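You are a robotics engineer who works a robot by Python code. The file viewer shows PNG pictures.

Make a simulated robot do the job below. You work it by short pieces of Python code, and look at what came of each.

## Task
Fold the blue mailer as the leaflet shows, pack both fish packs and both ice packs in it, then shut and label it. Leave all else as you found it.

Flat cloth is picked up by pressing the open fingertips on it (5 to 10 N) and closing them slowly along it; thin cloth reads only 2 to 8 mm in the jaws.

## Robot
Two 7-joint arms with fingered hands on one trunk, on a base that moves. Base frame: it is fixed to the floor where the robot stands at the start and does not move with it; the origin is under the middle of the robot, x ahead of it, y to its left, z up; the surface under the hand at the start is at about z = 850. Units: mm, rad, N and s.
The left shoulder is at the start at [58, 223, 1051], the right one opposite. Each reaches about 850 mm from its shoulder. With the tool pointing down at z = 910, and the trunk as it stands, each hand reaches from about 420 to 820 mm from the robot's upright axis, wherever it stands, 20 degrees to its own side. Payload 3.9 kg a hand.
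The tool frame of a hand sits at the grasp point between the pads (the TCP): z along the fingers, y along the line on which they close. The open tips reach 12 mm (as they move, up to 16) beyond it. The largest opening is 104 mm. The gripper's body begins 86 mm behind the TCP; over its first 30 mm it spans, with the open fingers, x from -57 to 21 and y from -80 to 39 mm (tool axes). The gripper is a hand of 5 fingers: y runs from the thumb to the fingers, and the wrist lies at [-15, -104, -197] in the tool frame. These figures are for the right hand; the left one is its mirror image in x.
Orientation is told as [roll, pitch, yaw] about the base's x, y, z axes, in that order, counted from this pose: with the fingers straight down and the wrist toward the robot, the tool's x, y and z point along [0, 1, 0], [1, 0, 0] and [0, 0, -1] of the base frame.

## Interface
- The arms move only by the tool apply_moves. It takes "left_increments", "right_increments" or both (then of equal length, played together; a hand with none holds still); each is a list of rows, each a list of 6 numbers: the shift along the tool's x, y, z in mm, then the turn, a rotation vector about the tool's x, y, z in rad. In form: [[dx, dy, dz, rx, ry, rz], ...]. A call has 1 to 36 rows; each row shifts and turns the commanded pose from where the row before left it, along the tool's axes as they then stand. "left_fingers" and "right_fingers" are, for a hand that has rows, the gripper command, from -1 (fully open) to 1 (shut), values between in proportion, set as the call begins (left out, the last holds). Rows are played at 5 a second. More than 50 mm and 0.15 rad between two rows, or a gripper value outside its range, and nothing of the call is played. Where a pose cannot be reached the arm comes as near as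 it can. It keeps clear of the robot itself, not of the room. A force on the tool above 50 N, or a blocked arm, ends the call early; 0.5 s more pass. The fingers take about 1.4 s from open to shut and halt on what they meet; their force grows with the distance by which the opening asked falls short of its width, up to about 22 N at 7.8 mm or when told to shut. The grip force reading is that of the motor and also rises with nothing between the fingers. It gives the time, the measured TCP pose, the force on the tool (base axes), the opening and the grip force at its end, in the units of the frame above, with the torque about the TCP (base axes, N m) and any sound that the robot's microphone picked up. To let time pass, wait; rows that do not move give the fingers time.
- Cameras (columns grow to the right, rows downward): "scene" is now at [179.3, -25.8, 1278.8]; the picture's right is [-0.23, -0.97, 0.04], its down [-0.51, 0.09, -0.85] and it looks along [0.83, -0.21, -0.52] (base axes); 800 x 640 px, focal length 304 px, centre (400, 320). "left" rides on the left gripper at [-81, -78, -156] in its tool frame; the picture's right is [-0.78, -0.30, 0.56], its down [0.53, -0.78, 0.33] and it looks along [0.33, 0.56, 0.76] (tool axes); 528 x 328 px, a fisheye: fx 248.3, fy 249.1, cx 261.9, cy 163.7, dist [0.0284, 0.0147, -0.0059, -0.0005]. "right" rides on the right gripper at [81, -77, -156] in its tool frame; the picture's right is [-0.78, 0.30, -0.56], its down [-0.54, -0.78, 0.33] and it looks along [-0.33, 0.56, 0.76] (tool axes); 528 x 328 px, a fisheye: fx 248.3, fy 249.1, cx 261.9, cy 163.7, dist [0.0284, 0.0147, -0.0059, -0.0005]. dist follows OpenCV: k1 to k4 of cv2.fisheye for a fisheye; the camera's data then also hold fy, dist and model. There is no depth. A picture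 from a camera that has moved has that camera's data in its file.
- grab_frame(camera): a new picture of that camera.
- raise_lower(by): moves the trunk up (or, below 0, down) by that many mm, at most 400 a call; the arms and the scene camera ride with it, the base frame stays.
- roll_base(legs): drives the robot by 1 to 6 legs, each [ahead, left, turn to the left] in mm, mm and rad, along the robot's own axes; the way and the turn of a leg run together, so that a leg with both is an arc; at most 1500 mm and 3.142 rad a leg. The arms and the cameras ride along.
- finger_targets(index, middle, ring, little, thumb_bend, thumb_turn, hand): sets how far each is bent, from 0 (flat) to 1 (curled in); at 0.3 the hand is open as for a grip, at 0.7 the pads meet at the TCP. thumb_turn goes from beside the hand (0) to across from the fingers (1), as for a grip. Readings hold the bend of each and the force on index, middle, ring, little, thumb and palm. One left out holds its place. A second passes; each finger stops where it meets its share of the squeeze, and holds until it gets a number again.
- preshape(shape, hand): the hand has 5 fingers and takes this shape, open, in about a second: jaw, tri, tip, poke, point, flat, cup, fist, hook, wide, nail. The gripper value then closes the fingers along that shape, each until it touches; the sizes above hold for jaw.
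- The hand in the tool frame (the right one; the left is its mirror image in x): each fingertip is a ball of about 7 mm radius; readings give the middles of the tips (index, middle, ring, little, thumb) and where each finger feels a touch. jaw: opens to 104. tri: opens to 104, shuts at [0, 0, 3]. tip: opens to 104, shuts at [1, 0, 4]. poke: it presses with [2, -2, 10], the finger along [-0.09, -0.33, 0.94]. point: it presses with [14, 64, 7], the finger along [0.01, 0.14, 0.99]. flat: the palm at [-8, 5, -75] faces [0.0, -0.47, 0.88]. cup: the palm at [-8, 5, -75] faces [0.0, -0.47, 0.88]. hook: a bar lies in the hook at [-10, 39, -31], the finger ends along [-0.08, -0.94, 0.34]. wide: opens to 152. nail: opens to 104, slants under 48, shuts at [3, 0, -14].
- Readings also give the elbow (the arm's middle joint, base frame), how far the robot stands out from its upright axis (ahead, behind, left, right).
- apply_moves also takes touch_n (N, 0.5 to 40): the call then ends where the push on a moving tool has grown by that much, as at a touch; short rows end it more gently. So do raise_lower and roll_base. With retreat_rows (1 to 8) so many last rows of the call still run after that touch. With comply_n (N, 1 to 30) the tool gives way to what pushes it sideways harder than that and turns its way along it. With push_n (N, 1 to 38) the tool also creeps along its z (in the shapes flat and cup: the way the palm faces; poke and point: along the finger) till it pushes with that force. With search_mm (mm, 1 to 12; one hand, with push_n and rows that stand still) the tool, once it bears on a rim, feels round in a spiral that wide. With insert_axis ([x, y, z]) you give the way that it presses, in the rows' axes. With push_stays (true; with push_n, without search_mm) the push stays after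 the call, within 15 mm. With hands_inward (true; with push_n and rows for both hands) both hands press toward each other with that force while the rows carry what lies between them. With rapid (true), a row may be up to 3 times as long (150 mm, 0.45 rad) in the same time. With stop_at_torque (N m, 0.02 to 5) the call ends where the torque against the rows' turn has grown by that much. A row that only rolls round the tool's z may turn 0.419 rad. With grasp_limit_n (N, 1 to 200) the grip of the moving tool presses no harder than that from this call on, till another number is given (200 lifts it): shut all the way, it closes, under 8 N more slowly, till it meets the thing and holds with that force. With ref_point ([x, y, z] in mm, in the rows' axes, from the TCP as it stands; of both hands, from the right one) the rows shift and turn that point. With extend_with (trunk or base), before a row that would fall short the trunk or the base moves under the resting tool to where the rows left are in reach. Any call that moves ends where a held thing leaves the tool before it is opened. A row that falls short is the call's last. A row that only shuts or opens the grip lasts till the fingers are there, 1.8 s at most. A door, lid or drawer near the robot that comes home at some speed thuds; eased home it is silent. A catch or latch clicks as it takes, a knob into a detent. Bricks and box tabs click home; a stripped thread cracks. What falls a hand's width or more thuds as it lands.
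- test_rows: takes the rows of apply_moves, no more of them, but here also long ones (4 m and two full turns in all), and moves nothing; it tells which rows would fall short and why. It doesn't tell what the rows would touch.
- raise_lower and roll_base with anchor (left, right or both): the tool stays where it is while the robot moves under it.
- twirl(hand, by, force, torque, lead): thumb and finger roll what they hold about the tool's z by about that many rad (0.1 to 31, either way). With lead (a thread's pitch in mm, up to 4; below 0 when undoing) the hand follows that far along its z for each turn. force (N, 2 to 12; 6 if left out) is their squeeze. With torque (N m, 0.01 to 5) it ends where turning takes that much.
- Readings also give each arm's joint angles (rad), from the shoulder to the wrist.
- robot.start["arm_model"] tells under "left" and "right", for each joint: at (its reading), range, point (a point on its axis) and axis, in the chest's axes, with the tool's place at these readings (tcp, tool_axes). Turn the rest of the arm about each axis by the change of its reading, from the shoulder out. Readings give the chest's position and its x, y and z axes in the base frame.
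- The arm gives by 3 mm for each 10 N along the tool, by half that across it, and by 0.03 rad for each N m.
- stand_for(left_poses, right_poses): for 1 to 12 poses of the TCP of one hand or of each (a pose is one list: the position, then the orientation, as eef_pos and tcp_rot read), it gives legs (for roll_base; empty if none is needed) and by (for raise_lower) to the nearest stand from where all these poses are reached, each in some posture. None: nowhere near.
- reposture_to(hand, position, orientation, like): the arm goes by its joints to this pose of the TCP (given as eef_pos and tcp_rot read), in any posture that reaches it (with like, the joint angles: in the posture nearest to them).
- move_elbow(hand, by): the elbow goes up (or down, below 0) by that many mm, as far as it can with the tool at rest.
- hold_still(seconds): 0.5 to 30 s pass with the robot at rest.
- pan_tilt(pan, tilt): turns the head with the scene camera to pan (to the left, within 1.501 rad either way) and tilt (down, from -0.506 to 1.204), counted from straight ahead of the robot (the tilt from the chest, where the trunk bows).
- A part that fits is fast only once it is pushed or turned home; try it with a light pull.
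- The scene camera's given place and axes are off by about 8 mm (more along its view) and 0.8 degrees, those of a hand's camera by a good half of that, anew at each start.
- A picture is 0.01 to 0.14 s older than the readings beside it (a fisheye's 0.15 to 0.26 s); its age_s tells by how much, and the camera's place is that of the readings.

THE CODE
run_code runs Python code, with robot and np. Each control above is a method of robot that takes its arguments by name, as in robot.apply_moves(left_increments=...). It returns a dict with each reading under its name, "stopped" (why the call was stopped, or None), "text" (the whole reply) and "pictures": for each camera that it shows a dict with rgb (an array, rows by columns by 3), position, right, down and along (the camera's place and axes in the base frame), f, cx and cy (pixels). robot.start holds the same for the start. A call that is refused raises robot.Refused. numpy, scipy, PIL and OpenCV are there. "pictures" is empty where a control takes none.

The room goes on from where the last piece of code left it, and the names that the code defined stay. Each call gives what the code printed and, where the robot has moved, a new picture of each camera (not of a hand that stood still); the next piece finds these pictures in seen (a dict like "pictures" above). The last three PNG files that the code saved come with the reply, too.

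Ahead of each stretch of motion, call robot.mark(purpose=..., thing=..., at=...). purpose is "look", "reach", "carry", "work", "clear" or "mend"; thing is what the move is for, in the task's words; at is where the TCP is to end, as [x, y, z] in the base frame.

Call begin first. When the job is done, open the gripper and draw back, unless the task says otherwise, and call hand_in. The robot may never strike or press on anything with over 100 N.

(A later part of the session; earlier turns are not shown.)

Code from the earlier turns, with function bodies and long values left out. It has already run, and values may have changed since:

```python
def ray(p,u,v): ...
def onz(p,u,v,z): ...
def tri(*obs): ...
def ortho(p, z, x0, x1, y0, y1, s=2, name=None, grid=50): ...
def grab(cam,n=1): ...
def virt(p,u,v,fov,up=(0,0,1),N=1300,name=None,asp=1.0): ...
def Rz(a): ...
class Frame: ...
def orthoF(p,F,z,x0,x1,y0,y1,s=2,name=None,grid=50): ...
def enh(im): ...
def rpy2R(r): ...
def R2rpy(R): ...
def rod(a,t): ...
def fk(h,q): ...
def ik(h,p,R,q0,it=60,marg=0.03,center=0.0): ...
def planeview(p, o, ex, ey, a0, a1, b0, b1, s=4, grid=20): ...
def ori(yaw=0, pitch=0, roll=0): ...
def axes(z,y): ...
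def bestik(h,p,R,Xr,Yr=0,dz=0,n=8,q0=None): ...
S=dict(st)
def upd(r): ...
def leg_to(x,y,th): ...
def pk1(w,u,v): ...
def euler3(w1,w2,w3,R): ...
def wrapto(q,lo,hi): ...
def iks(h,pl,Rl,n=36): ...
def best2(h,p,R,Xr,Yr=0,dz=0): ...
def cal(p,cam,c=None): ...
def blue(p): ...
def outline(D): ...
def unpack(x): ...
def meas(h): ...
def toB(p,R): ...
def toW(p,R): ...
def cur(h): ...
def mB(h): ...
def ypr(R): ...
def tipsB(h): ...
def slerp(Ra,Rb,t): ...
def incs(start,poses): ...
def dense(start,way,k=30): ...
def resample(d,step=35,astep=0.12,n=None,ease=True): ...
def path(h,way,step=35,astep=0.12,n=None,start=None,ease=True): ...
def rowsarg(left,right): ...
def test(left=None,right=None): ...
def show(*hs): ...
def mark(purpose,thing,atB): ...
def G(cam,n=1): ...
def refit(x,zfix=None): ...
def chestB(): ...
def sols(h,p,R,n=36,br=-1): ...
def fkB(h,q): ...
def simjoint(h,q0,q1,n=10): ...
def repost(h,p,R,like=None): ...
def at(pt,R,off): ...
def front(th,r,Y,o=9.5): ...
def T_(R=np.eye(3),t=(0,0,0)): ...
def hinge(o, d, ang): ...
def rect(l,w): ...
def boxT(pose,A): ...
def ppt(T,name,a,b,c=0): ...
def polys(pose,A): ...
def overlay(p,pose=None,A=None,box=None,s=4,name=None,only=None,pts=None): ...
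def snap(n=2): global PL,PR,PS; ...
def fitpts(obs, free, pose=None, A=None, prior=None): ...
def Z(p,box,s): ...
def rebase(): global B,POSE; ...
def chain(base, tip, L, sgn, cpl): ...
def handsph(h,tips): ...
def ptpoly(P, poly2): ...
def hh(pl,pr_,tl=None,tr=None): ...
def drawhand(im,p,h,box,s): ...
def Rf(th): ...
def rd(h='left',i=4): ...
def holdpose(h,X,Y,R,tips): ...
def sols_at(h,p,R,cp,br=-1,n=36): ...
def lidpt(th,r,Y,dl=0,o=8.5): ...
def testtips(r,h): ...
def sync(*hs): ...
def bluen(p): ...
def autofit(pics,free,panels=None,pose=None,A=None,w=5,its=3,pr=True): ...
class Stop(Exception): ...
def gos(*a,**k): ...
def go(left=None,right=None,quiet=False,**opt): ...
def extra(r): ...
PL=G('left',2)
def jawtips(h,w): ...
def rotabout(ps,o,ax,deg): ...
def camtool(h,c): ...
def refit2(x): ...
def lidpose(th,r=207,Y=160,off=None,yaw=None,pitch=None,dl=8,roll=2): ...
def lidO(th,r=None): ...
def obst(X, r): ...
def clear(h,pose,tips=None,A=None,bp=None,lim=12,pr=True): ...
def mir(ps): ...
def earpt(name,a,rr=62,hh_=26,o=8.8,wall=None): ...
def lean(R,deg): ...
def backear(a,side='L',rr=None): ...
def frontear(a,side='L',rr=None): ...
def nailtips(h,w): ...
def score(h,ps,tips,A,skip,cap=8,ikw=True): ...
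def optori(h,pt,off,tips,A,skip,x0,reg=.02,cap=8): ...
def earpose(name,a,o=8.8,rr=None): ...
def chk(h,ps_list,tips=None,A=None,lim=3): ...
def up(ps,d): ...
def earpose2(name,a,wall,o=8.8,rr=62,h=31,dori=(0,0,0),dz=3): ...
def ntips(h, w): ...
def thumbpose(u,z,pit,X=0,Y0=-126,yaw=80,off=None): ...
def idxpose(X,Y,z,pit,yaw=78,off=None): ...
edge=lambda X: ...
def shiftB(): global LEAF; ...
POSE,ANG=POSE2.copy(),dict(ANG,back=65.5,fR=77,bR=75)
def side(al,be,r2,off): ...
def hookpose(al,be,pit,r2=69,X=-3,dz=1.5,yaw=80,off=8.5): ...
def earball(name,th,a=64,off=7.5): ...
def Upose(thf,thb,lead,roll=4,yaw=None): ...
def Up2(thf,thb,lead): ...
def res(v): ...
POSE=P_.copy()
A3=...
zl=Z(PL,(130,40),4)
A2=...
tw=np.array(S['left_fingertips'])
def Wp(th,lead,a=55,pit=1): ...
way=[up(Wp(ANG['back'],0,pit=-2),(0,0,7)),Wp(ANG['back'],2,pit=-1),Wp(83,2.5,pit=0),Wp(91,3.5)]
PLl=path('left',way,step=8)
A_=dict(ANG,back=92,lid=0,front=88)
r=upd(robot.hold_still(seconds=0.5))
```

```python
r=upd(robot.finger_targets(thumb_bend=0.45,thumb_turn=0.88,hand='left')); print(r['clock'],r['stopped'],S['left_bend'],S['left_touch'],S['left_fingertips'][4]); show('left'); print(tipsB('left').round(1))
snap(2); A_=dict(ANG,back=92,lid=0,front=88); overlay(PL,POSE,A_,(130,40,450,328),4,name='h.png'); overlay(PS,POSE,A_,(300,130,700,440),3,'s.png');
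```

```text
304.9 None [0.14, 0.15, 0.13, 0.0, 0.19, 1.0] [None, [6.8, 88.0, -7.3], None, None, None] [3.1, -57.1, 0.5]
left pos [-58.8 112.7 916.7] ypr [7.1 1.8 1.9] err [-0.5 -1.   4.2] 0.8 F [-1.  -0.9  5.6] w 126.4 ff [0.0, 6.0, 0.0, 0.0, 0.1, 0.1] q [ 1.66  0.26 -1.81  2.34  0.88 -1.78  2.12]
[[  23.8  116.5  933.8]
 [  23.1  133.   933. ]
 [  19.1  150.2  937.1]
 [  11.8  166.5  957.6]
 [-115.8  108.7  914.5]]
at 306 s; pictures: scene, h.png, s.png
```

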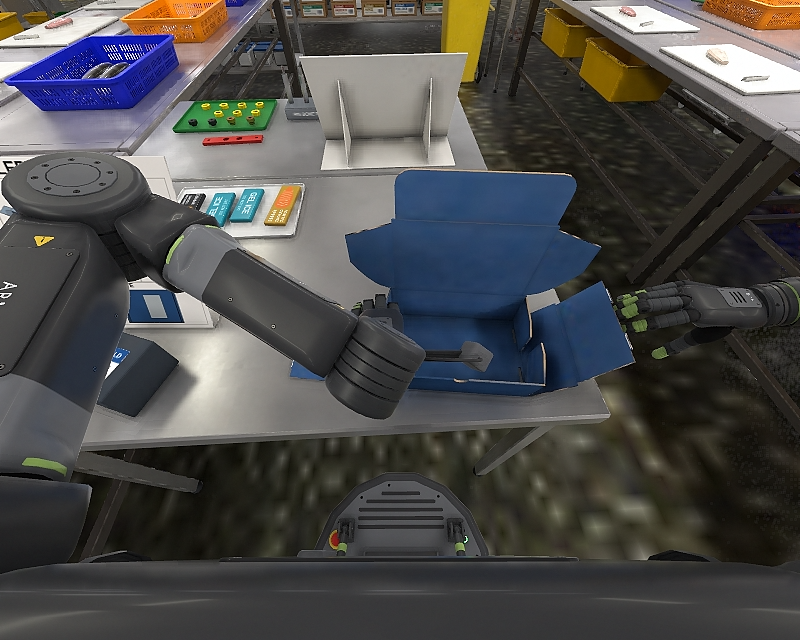

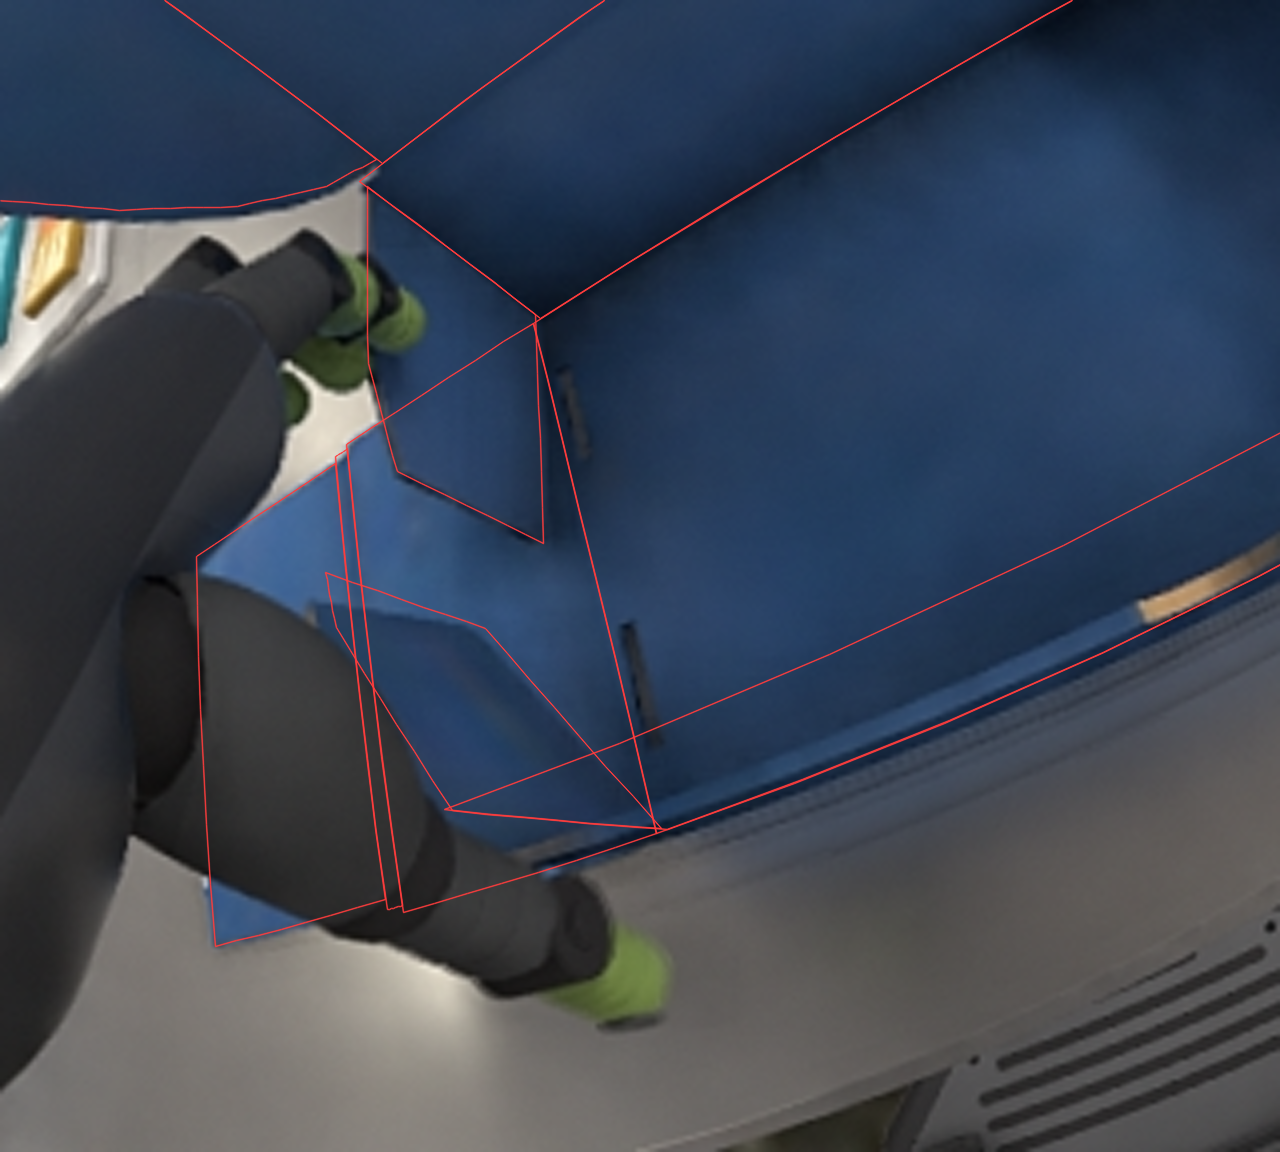

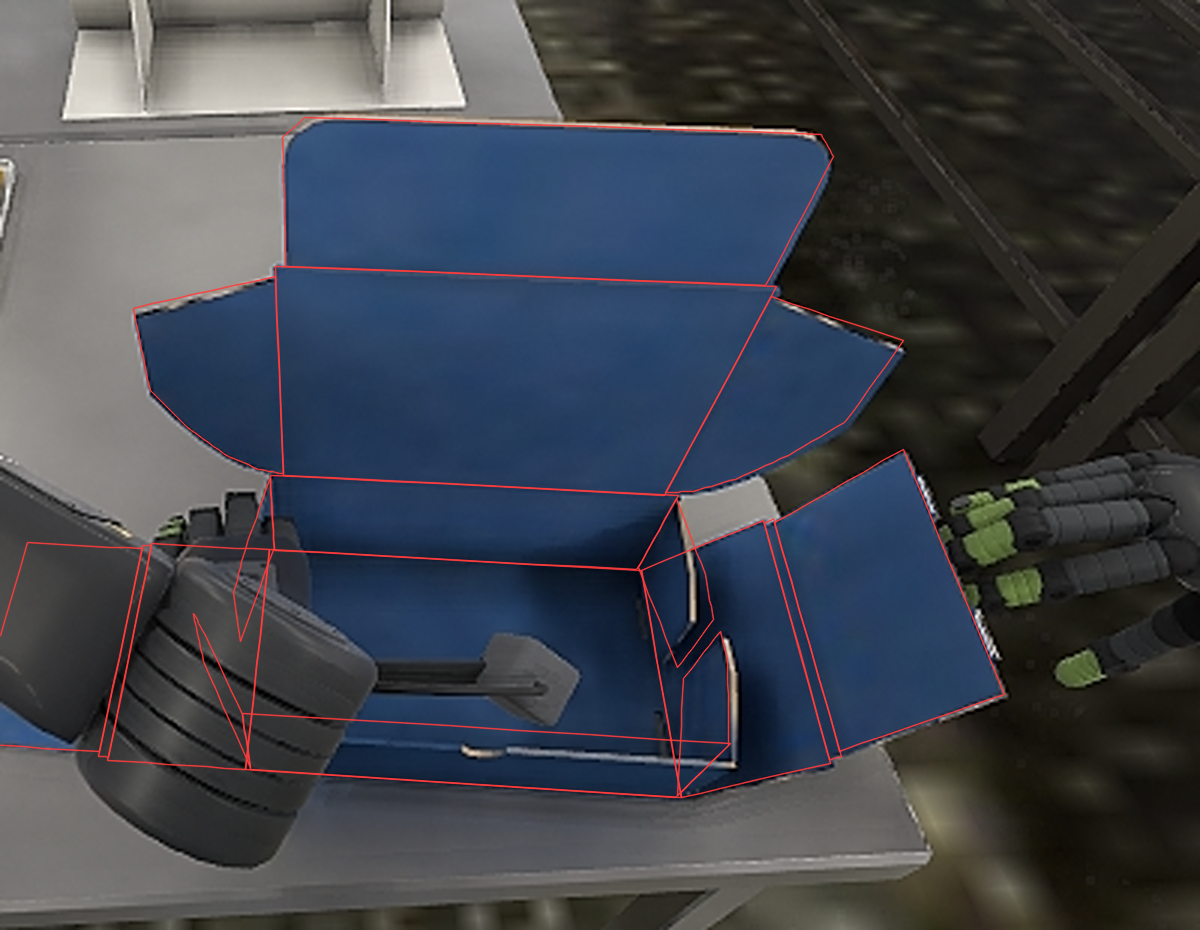

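```python
r=upd(robot.finger_targets(thumb_bend=0.62,thumb_turn=0.85,hand='left')); print(r['clock'],r['stopped'],S['left_bend'],S['left_touch'],S['left_fingertips'][4]); show('left'); print(tipsB('left').round(1))
snap(2); A_=dict(ANG,back=92,lid=0,front=88); overlay(PL,POSE,A_,(130,40,450,328),4,name='h.png'); overlay(PS,POSE,A_,(300,130,700,440),3,'s.png');
```

```text
309.6 None [0.14, 0.15, 0.13, 0.0, 0.33, 0.98] [None, [7.1, 88.6, -6.6], None, None, [-10.0, -29.9, -17.7]] [-13.2, -42.0, 4.9]
left pos [-58.8 112.8 916.7] ypr [7.1 1.8 1.9] err [-0.6 -0.9  4.2] 0.8 F [-1.1  0.7  5.8] w 111.0 ff [0.1, 5.7, 0.0, 0.1, 0.6, 0.0] q [ 1.66  0.26 -1.81  2.34  0.88 -1.77  2.12]
[[ 23.7 116.6 933.8]
 [ 23.  133.1 933. ]
 [ 19.  150.3 937.1]
 [ 11.8 166.5 957.6]
 [-98.7  94.7 910.1]]
at 311 s; pictures: scene, left, h.png, s.png
```

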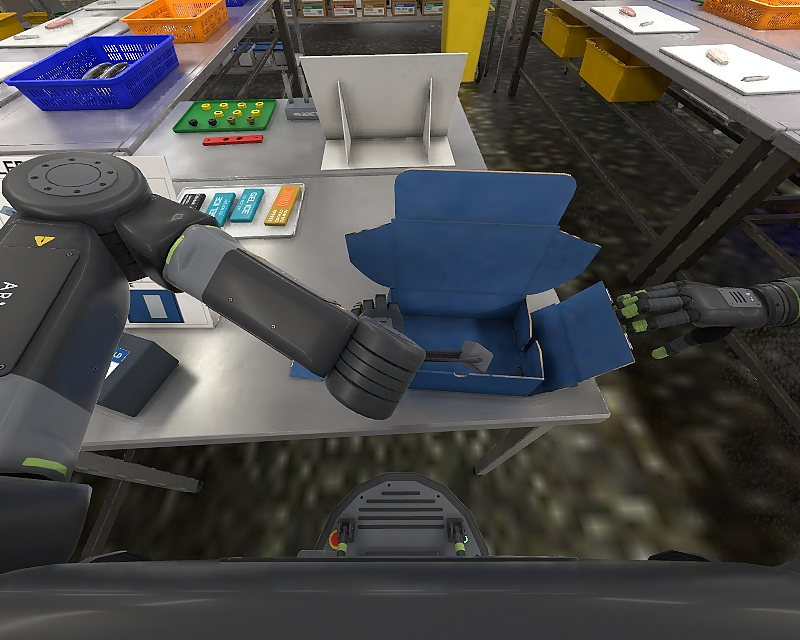

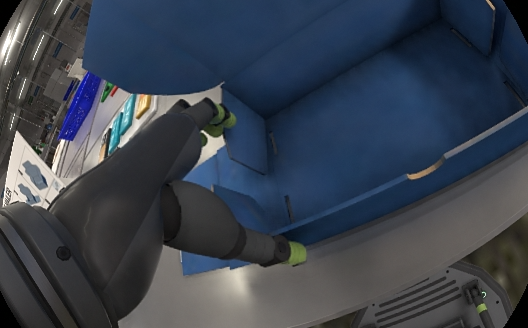

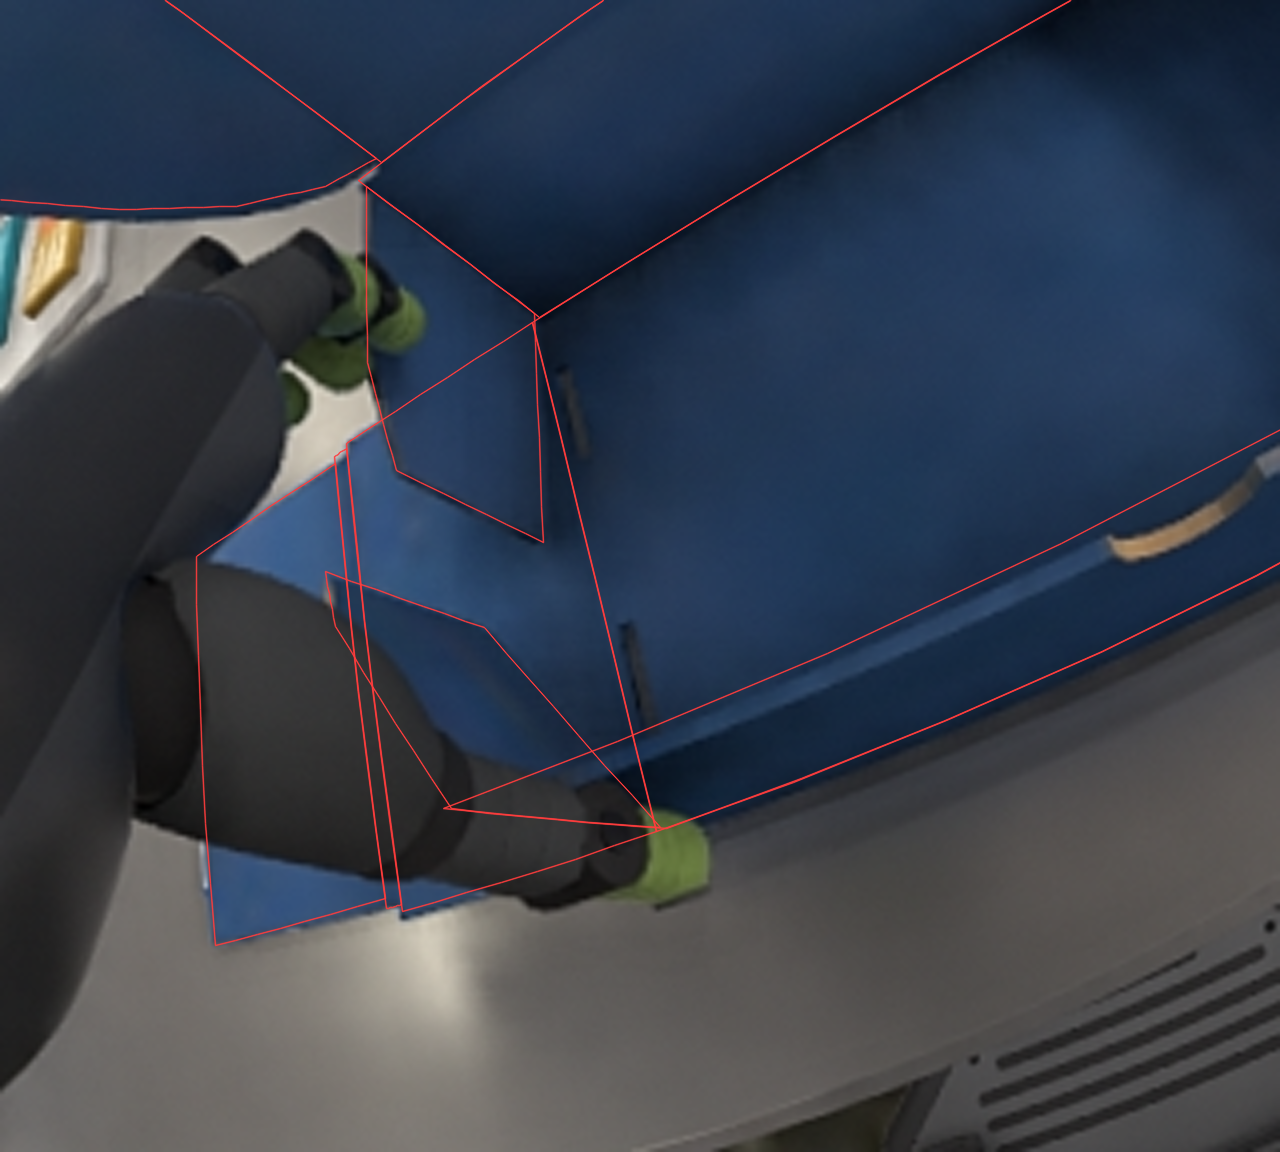

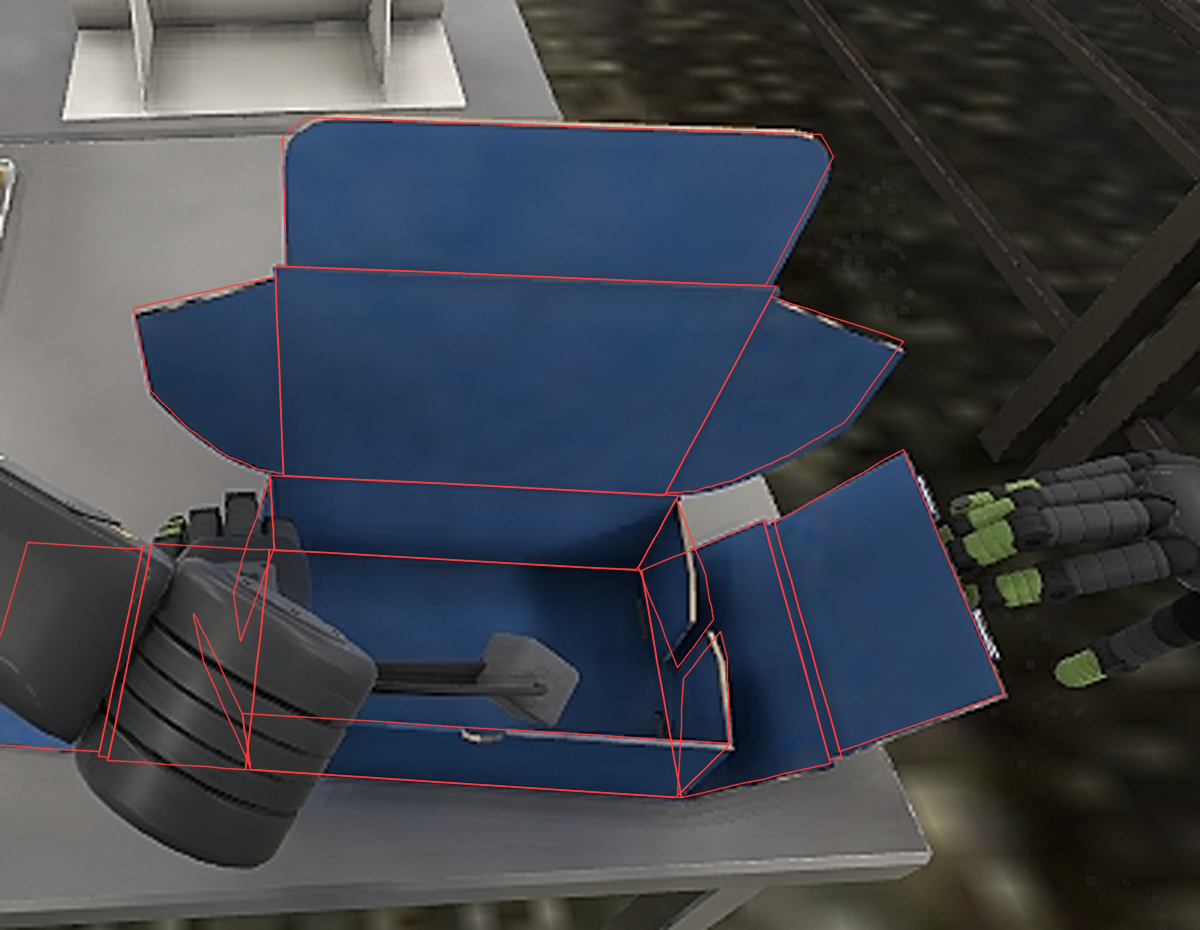

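```python
snap(3)
P_,A3=autofit([PS,PL,PR],['x','y','yaw','back','lid','oR','iR','dR','dL','tuck'],panels=['iL','oL','lid','tuck','dL','dR','iR','oR'],A=dict(ANG,back=92,lid=0,front=86.5),w=6)
T,poly=boxT(P_,A3); print([ppt(T,'dR',a,b).round(1) for a,b in poly['dR']],ppt(T,'iR',80,75))
overlay(PR,P_,A3,(130,40,480,260),4,name='h.png'); overlay(PS,P_,A3,(460,150,660,410),5,'s.png');
```

```text
autofit 108 med 0.42 {'x': 0.3, 'y': -0.3, 'yaw': -0.0, 'back': 94.6, 'lid': -2.2, 'oR': 45.6, 'iR': 15.0, 'dR': 0.2, 'dL': -0.0, 'tuck': -2.7}
[array([  73.5, -115.4,  934.9]), array([  73.3, -130.4,  937.9]), array([  72.7, -150.4,  950.9]), array([  71.7, -170.4,  973.9]), array([  70.5, -187.4, 1001.9]), array([  68.1, -187.4, 1059.8]), array([  67.4, -115.4, 1082.8])] [  75.09 -226.73  984.21]
at 315 s; pictures: h.png, s.png
```

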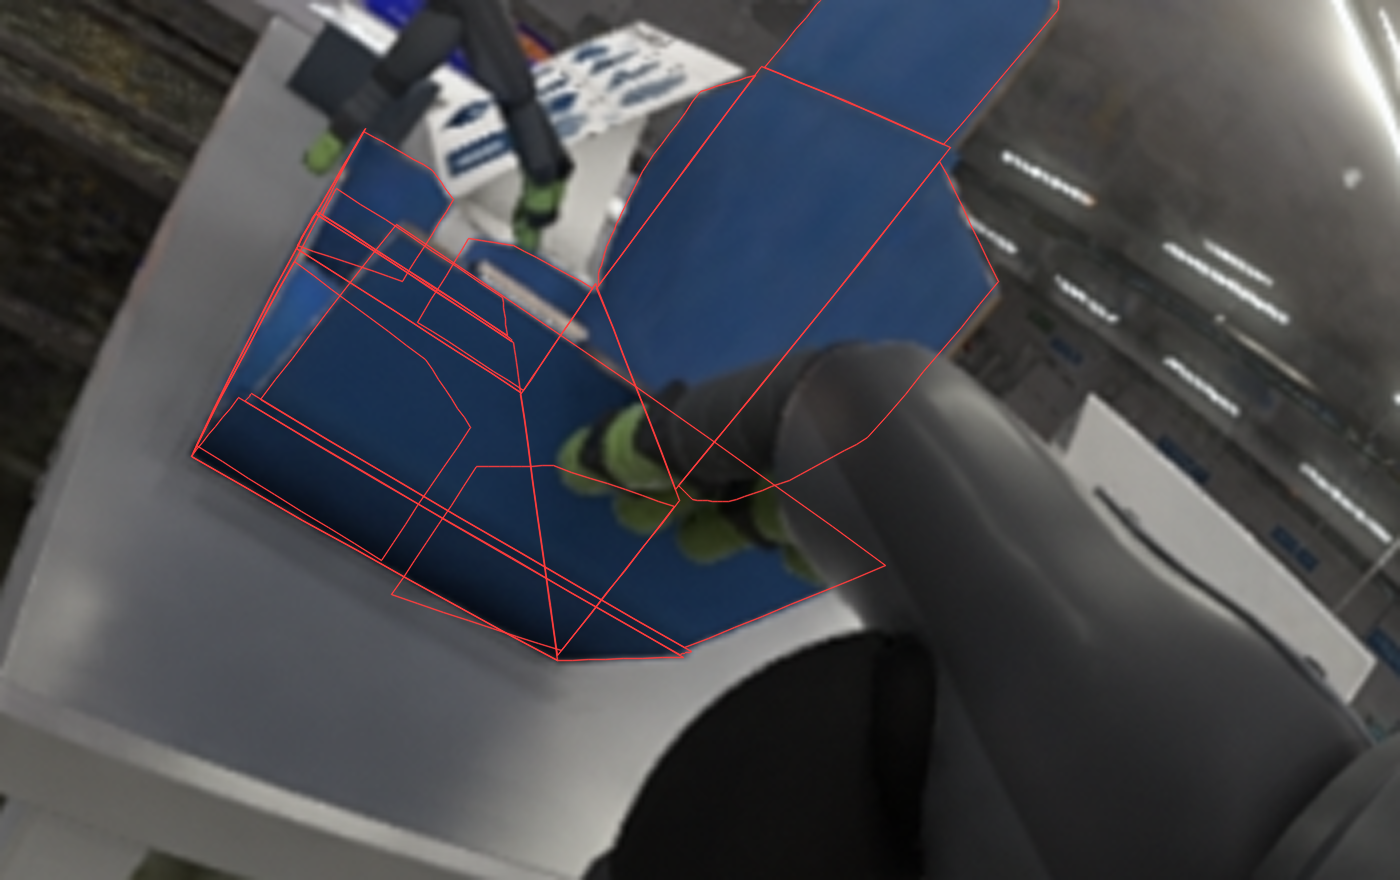

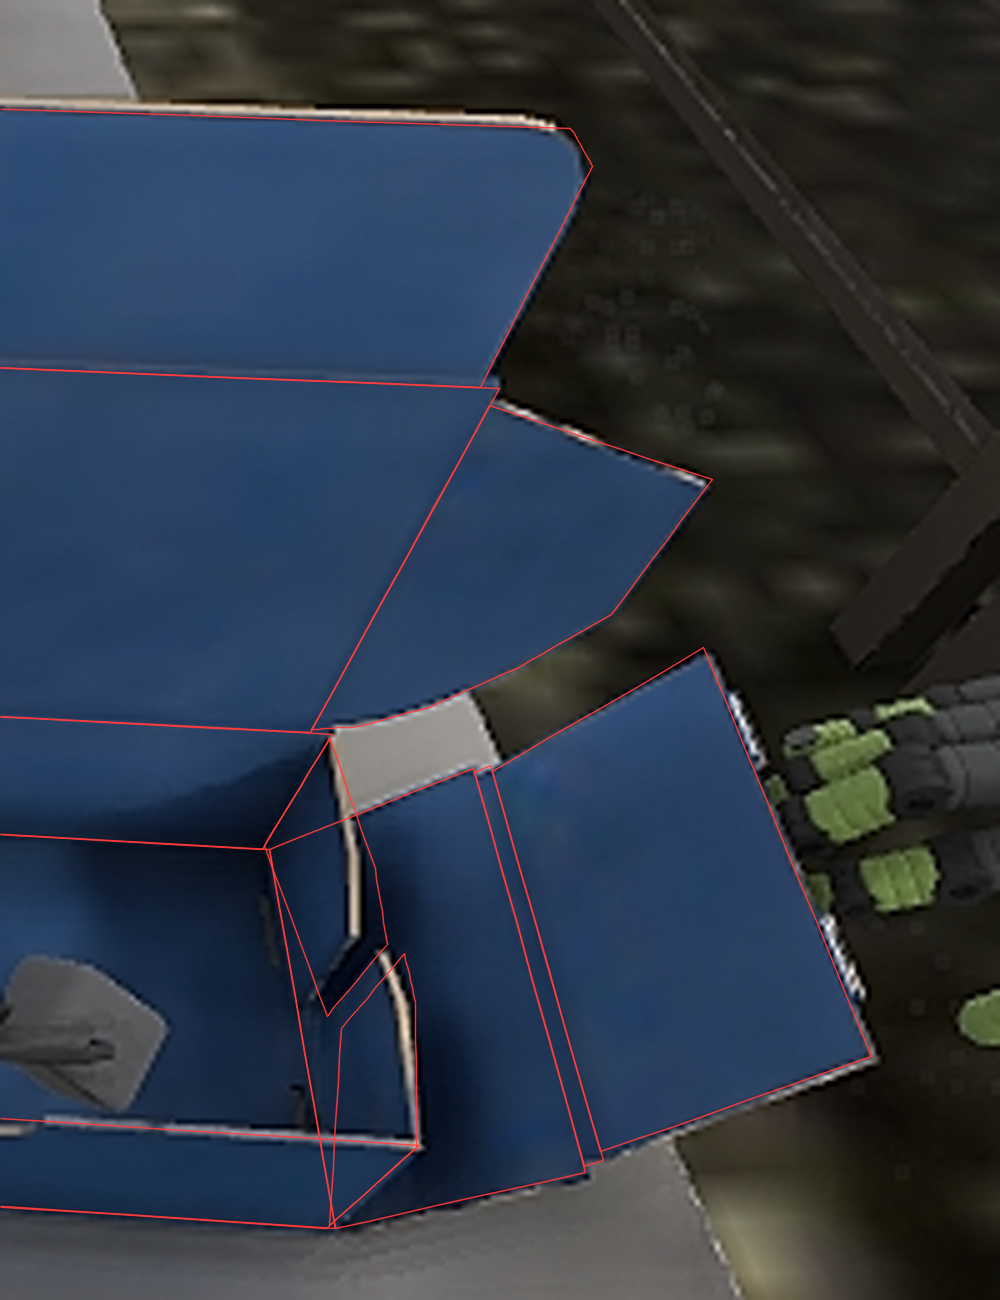

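```python
POSE=P_.copy(); ANG.update(oR=45.6,iR=15,front=86.5,bR=88,fR=84)
c=cur('left'); mark('work','back wall of the mailer, by its left ear',c[0]+[6,0,7.5])
go(left=path('left',[up(c,(6,0,7.5))],n=3)); print(tipsB('left').round(1))
snap(3)
P_,A3=autofit([PS,PL,PR],['x','y','yaw','back','lid','oR','iR','tuck'],panels=['iL','oL','lid','tuck','dL','dR','iR','oR'],A=dict(ANG,back=90,lid=-2),w=6)
T,poly=boxT(P_,A3); print([ppt(T,'dR',a,b).round(1) for a,b in poly['dR']],ppt(T,'iR',80,75))
overlay(PL,P_,A3,(130,20,528,328),3.5,name='h.png'); overlay(PS,P_,A3,(400,150,660,410),4,'s.png');
```

```text
t 316.6 stopped: stopped in row 3 (left hand): the held thing left the tool; the commanded pose is now the measured one
  > left_touch: [-, [11.6, 83.7, -3.5], -, -, [-28.5, -30.3, -10.1]]
left pos [-51.8 114.2 921.2] ypr [7.1 0.7 2. ] err [-0.5  0.3  0.4] 0.0 F [ 0.2 -0.1  0. ] w 110.2 ff [0.0, 0.5, 0.0, 0.1, 0.4, 0.1] q [ 1.66  0.28 -1.79  2.32  0.91 -1.75  2.09]
[[ 31.1 118.  936.8]
 [ 26.2 133.2 933.3]
 [ 26.4 151.7 940.1]
 [ 19.6 167.9 960.8]
 [-86.3  76.3 917.8]]
autofit 81 med 0.38 {'x': 8.3, 'y': -1.3, 'yaw': -0.3, 'back': 101.4, 'lid': -31.5, 'oR': 44.3, 'iR': 18.6, 'tuck': -1.8}
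[array([  72.1, -116.7,  933.5]), array([  73. , -131.7,  936.3]), array([  77.4, -151.7,  948.5]), array([  85.1, -171.8,  970.1]), array([  94.6, -188.8,  996.4]), array([ 114.5, -188.9, 1050.9]), array([ 122.8, -117. , 1072.5])] [  82.06 -226.33  984.59]
at 319 s; pictures: scene, left, h.png, s.png
```

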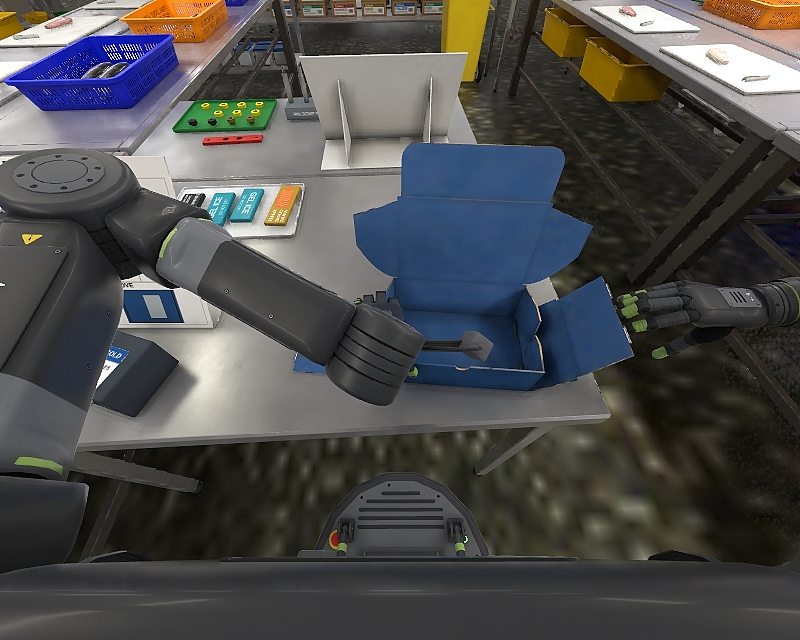

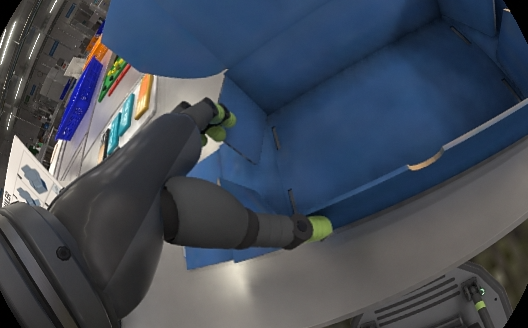

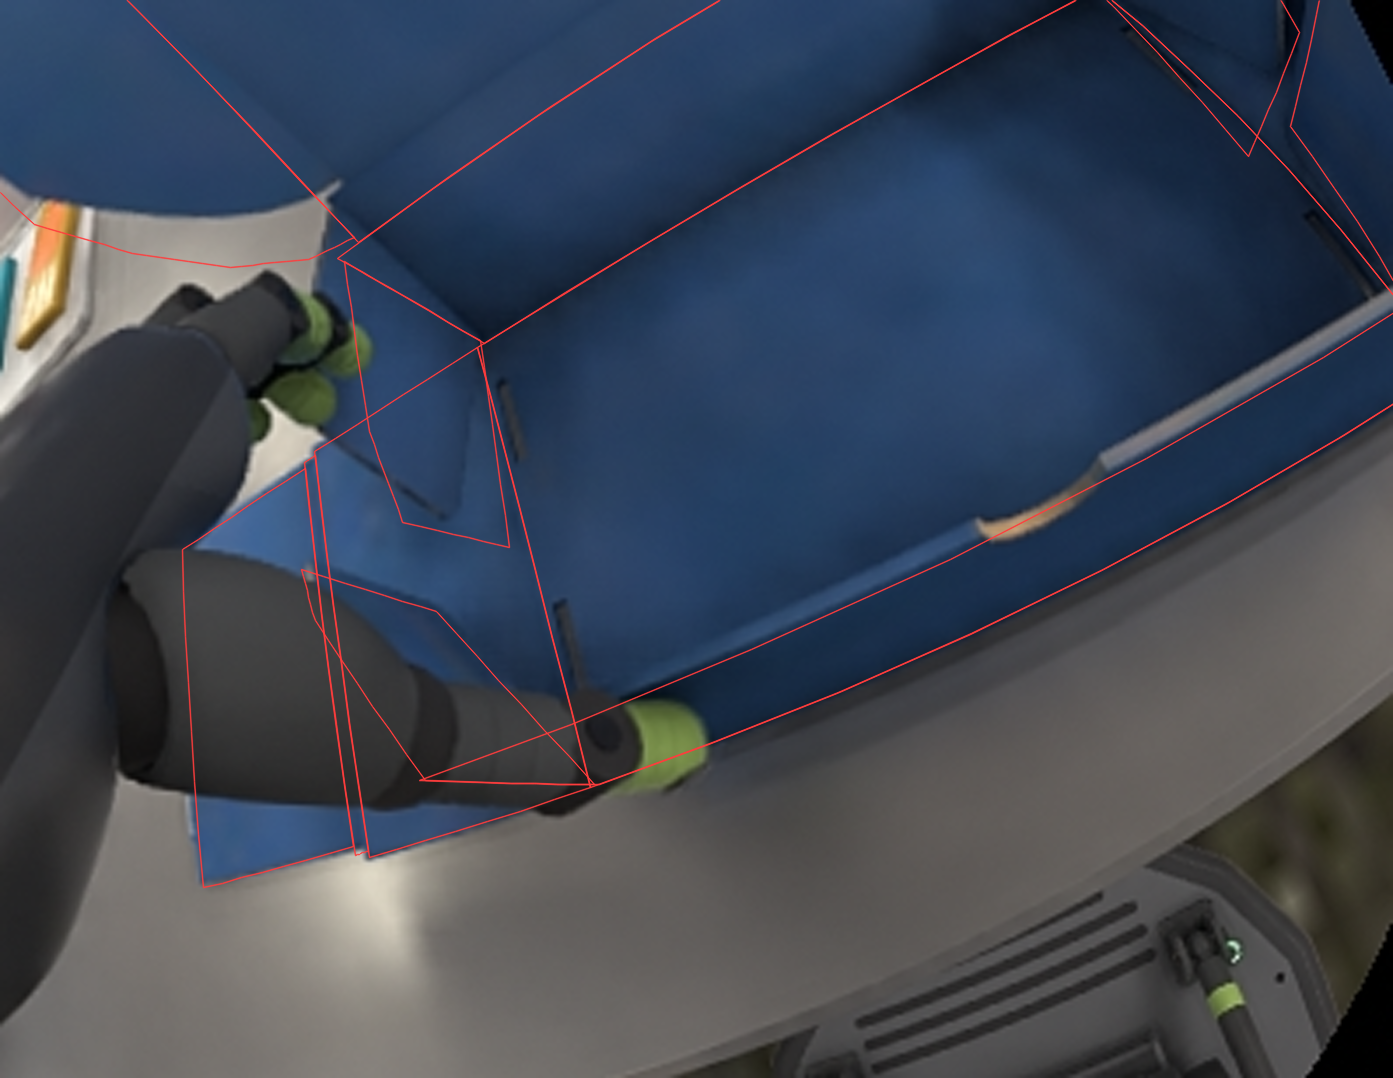

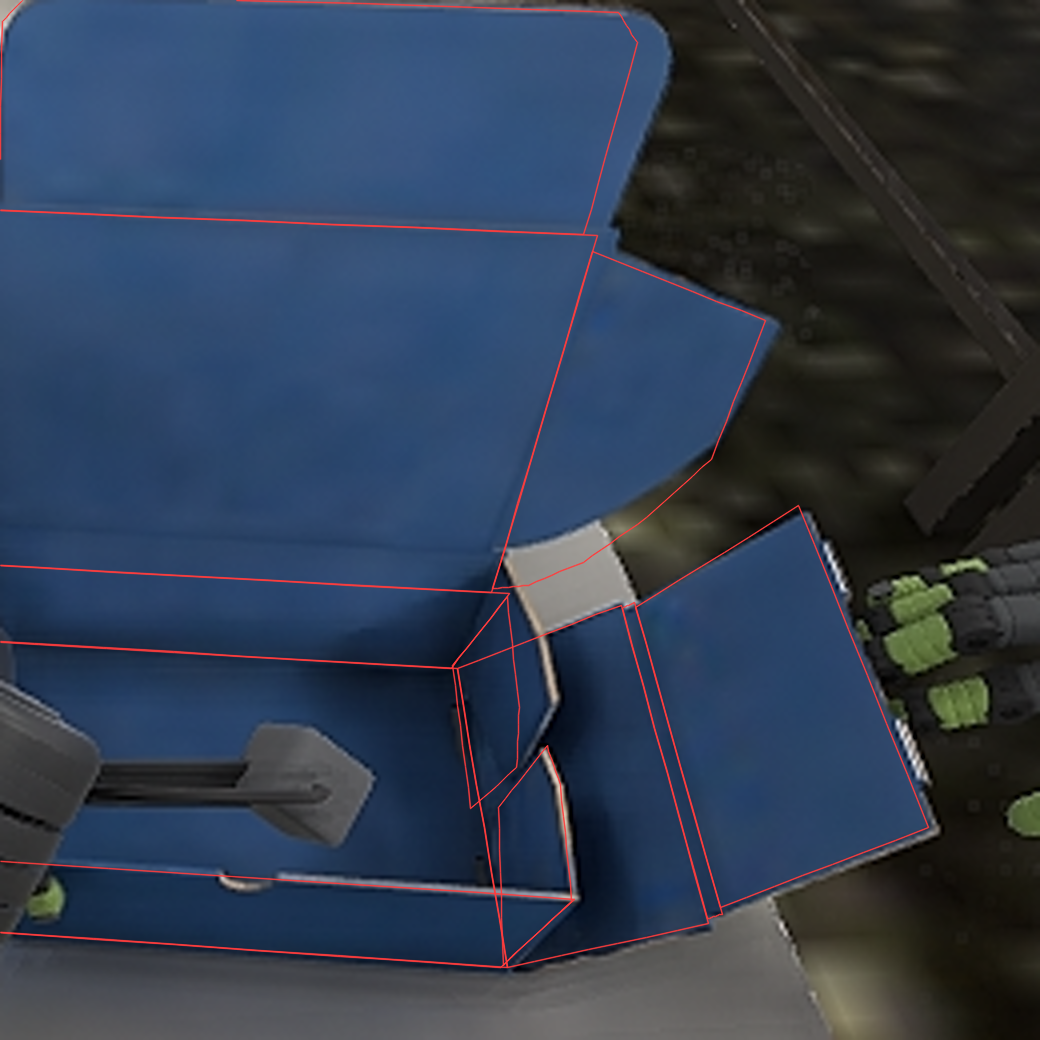

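```python
mark('mend','front and back walls of the mailer',mB('left')[0])
r=upd(robot.preshape(shape='wide',hand='left')); sync(); print(r['stopped'],np.round(S['left_fingertips'],1)); print(tipsB('left').round(1))
snap(2); P0=POSE.copy(); P0[0]=8
P_,A3=autofit([PS,PL,PR],['x','y','yaw','back','lid','oR','iR'],panels=['iL','oL','lid','tuck','dL','dR','iR','oR'],pose=P0,A=dict(ANG,back=78,lid=-2,tuck=-1,front=82),w=7)
overlay(PL,P_,A3,(130,20,528,328),3.5,name='h.png'); overlay(PS,P_,A3,(340,130,660,410),4,'s.png');
```

```text
None [[ -6.   82.9 -14.7]
 [ 11.3  82.6 -12.7]
 [ 28.   84.4 -16. ]
 [ 45.   75.4 -35. ]
 [  0.6 -83.  -15.1]]
[[  31.2  118.2  936.5]
 [  28.7  135.4  935.1]
 [  28.4  152.   939. ]
 [  17.2  167.1  958.5]
 [-134.2  103.9  935.3]]
autofit 93 med 0.46 {'x': 11.9, 'y': -3.7, 'yaw': -0.6, 'back': 75.4, 'lid': -2.5, 'oR': 46.6, 'iR': 14.4}
at 322 s; pictures: scene, left, h.png, s.png
```

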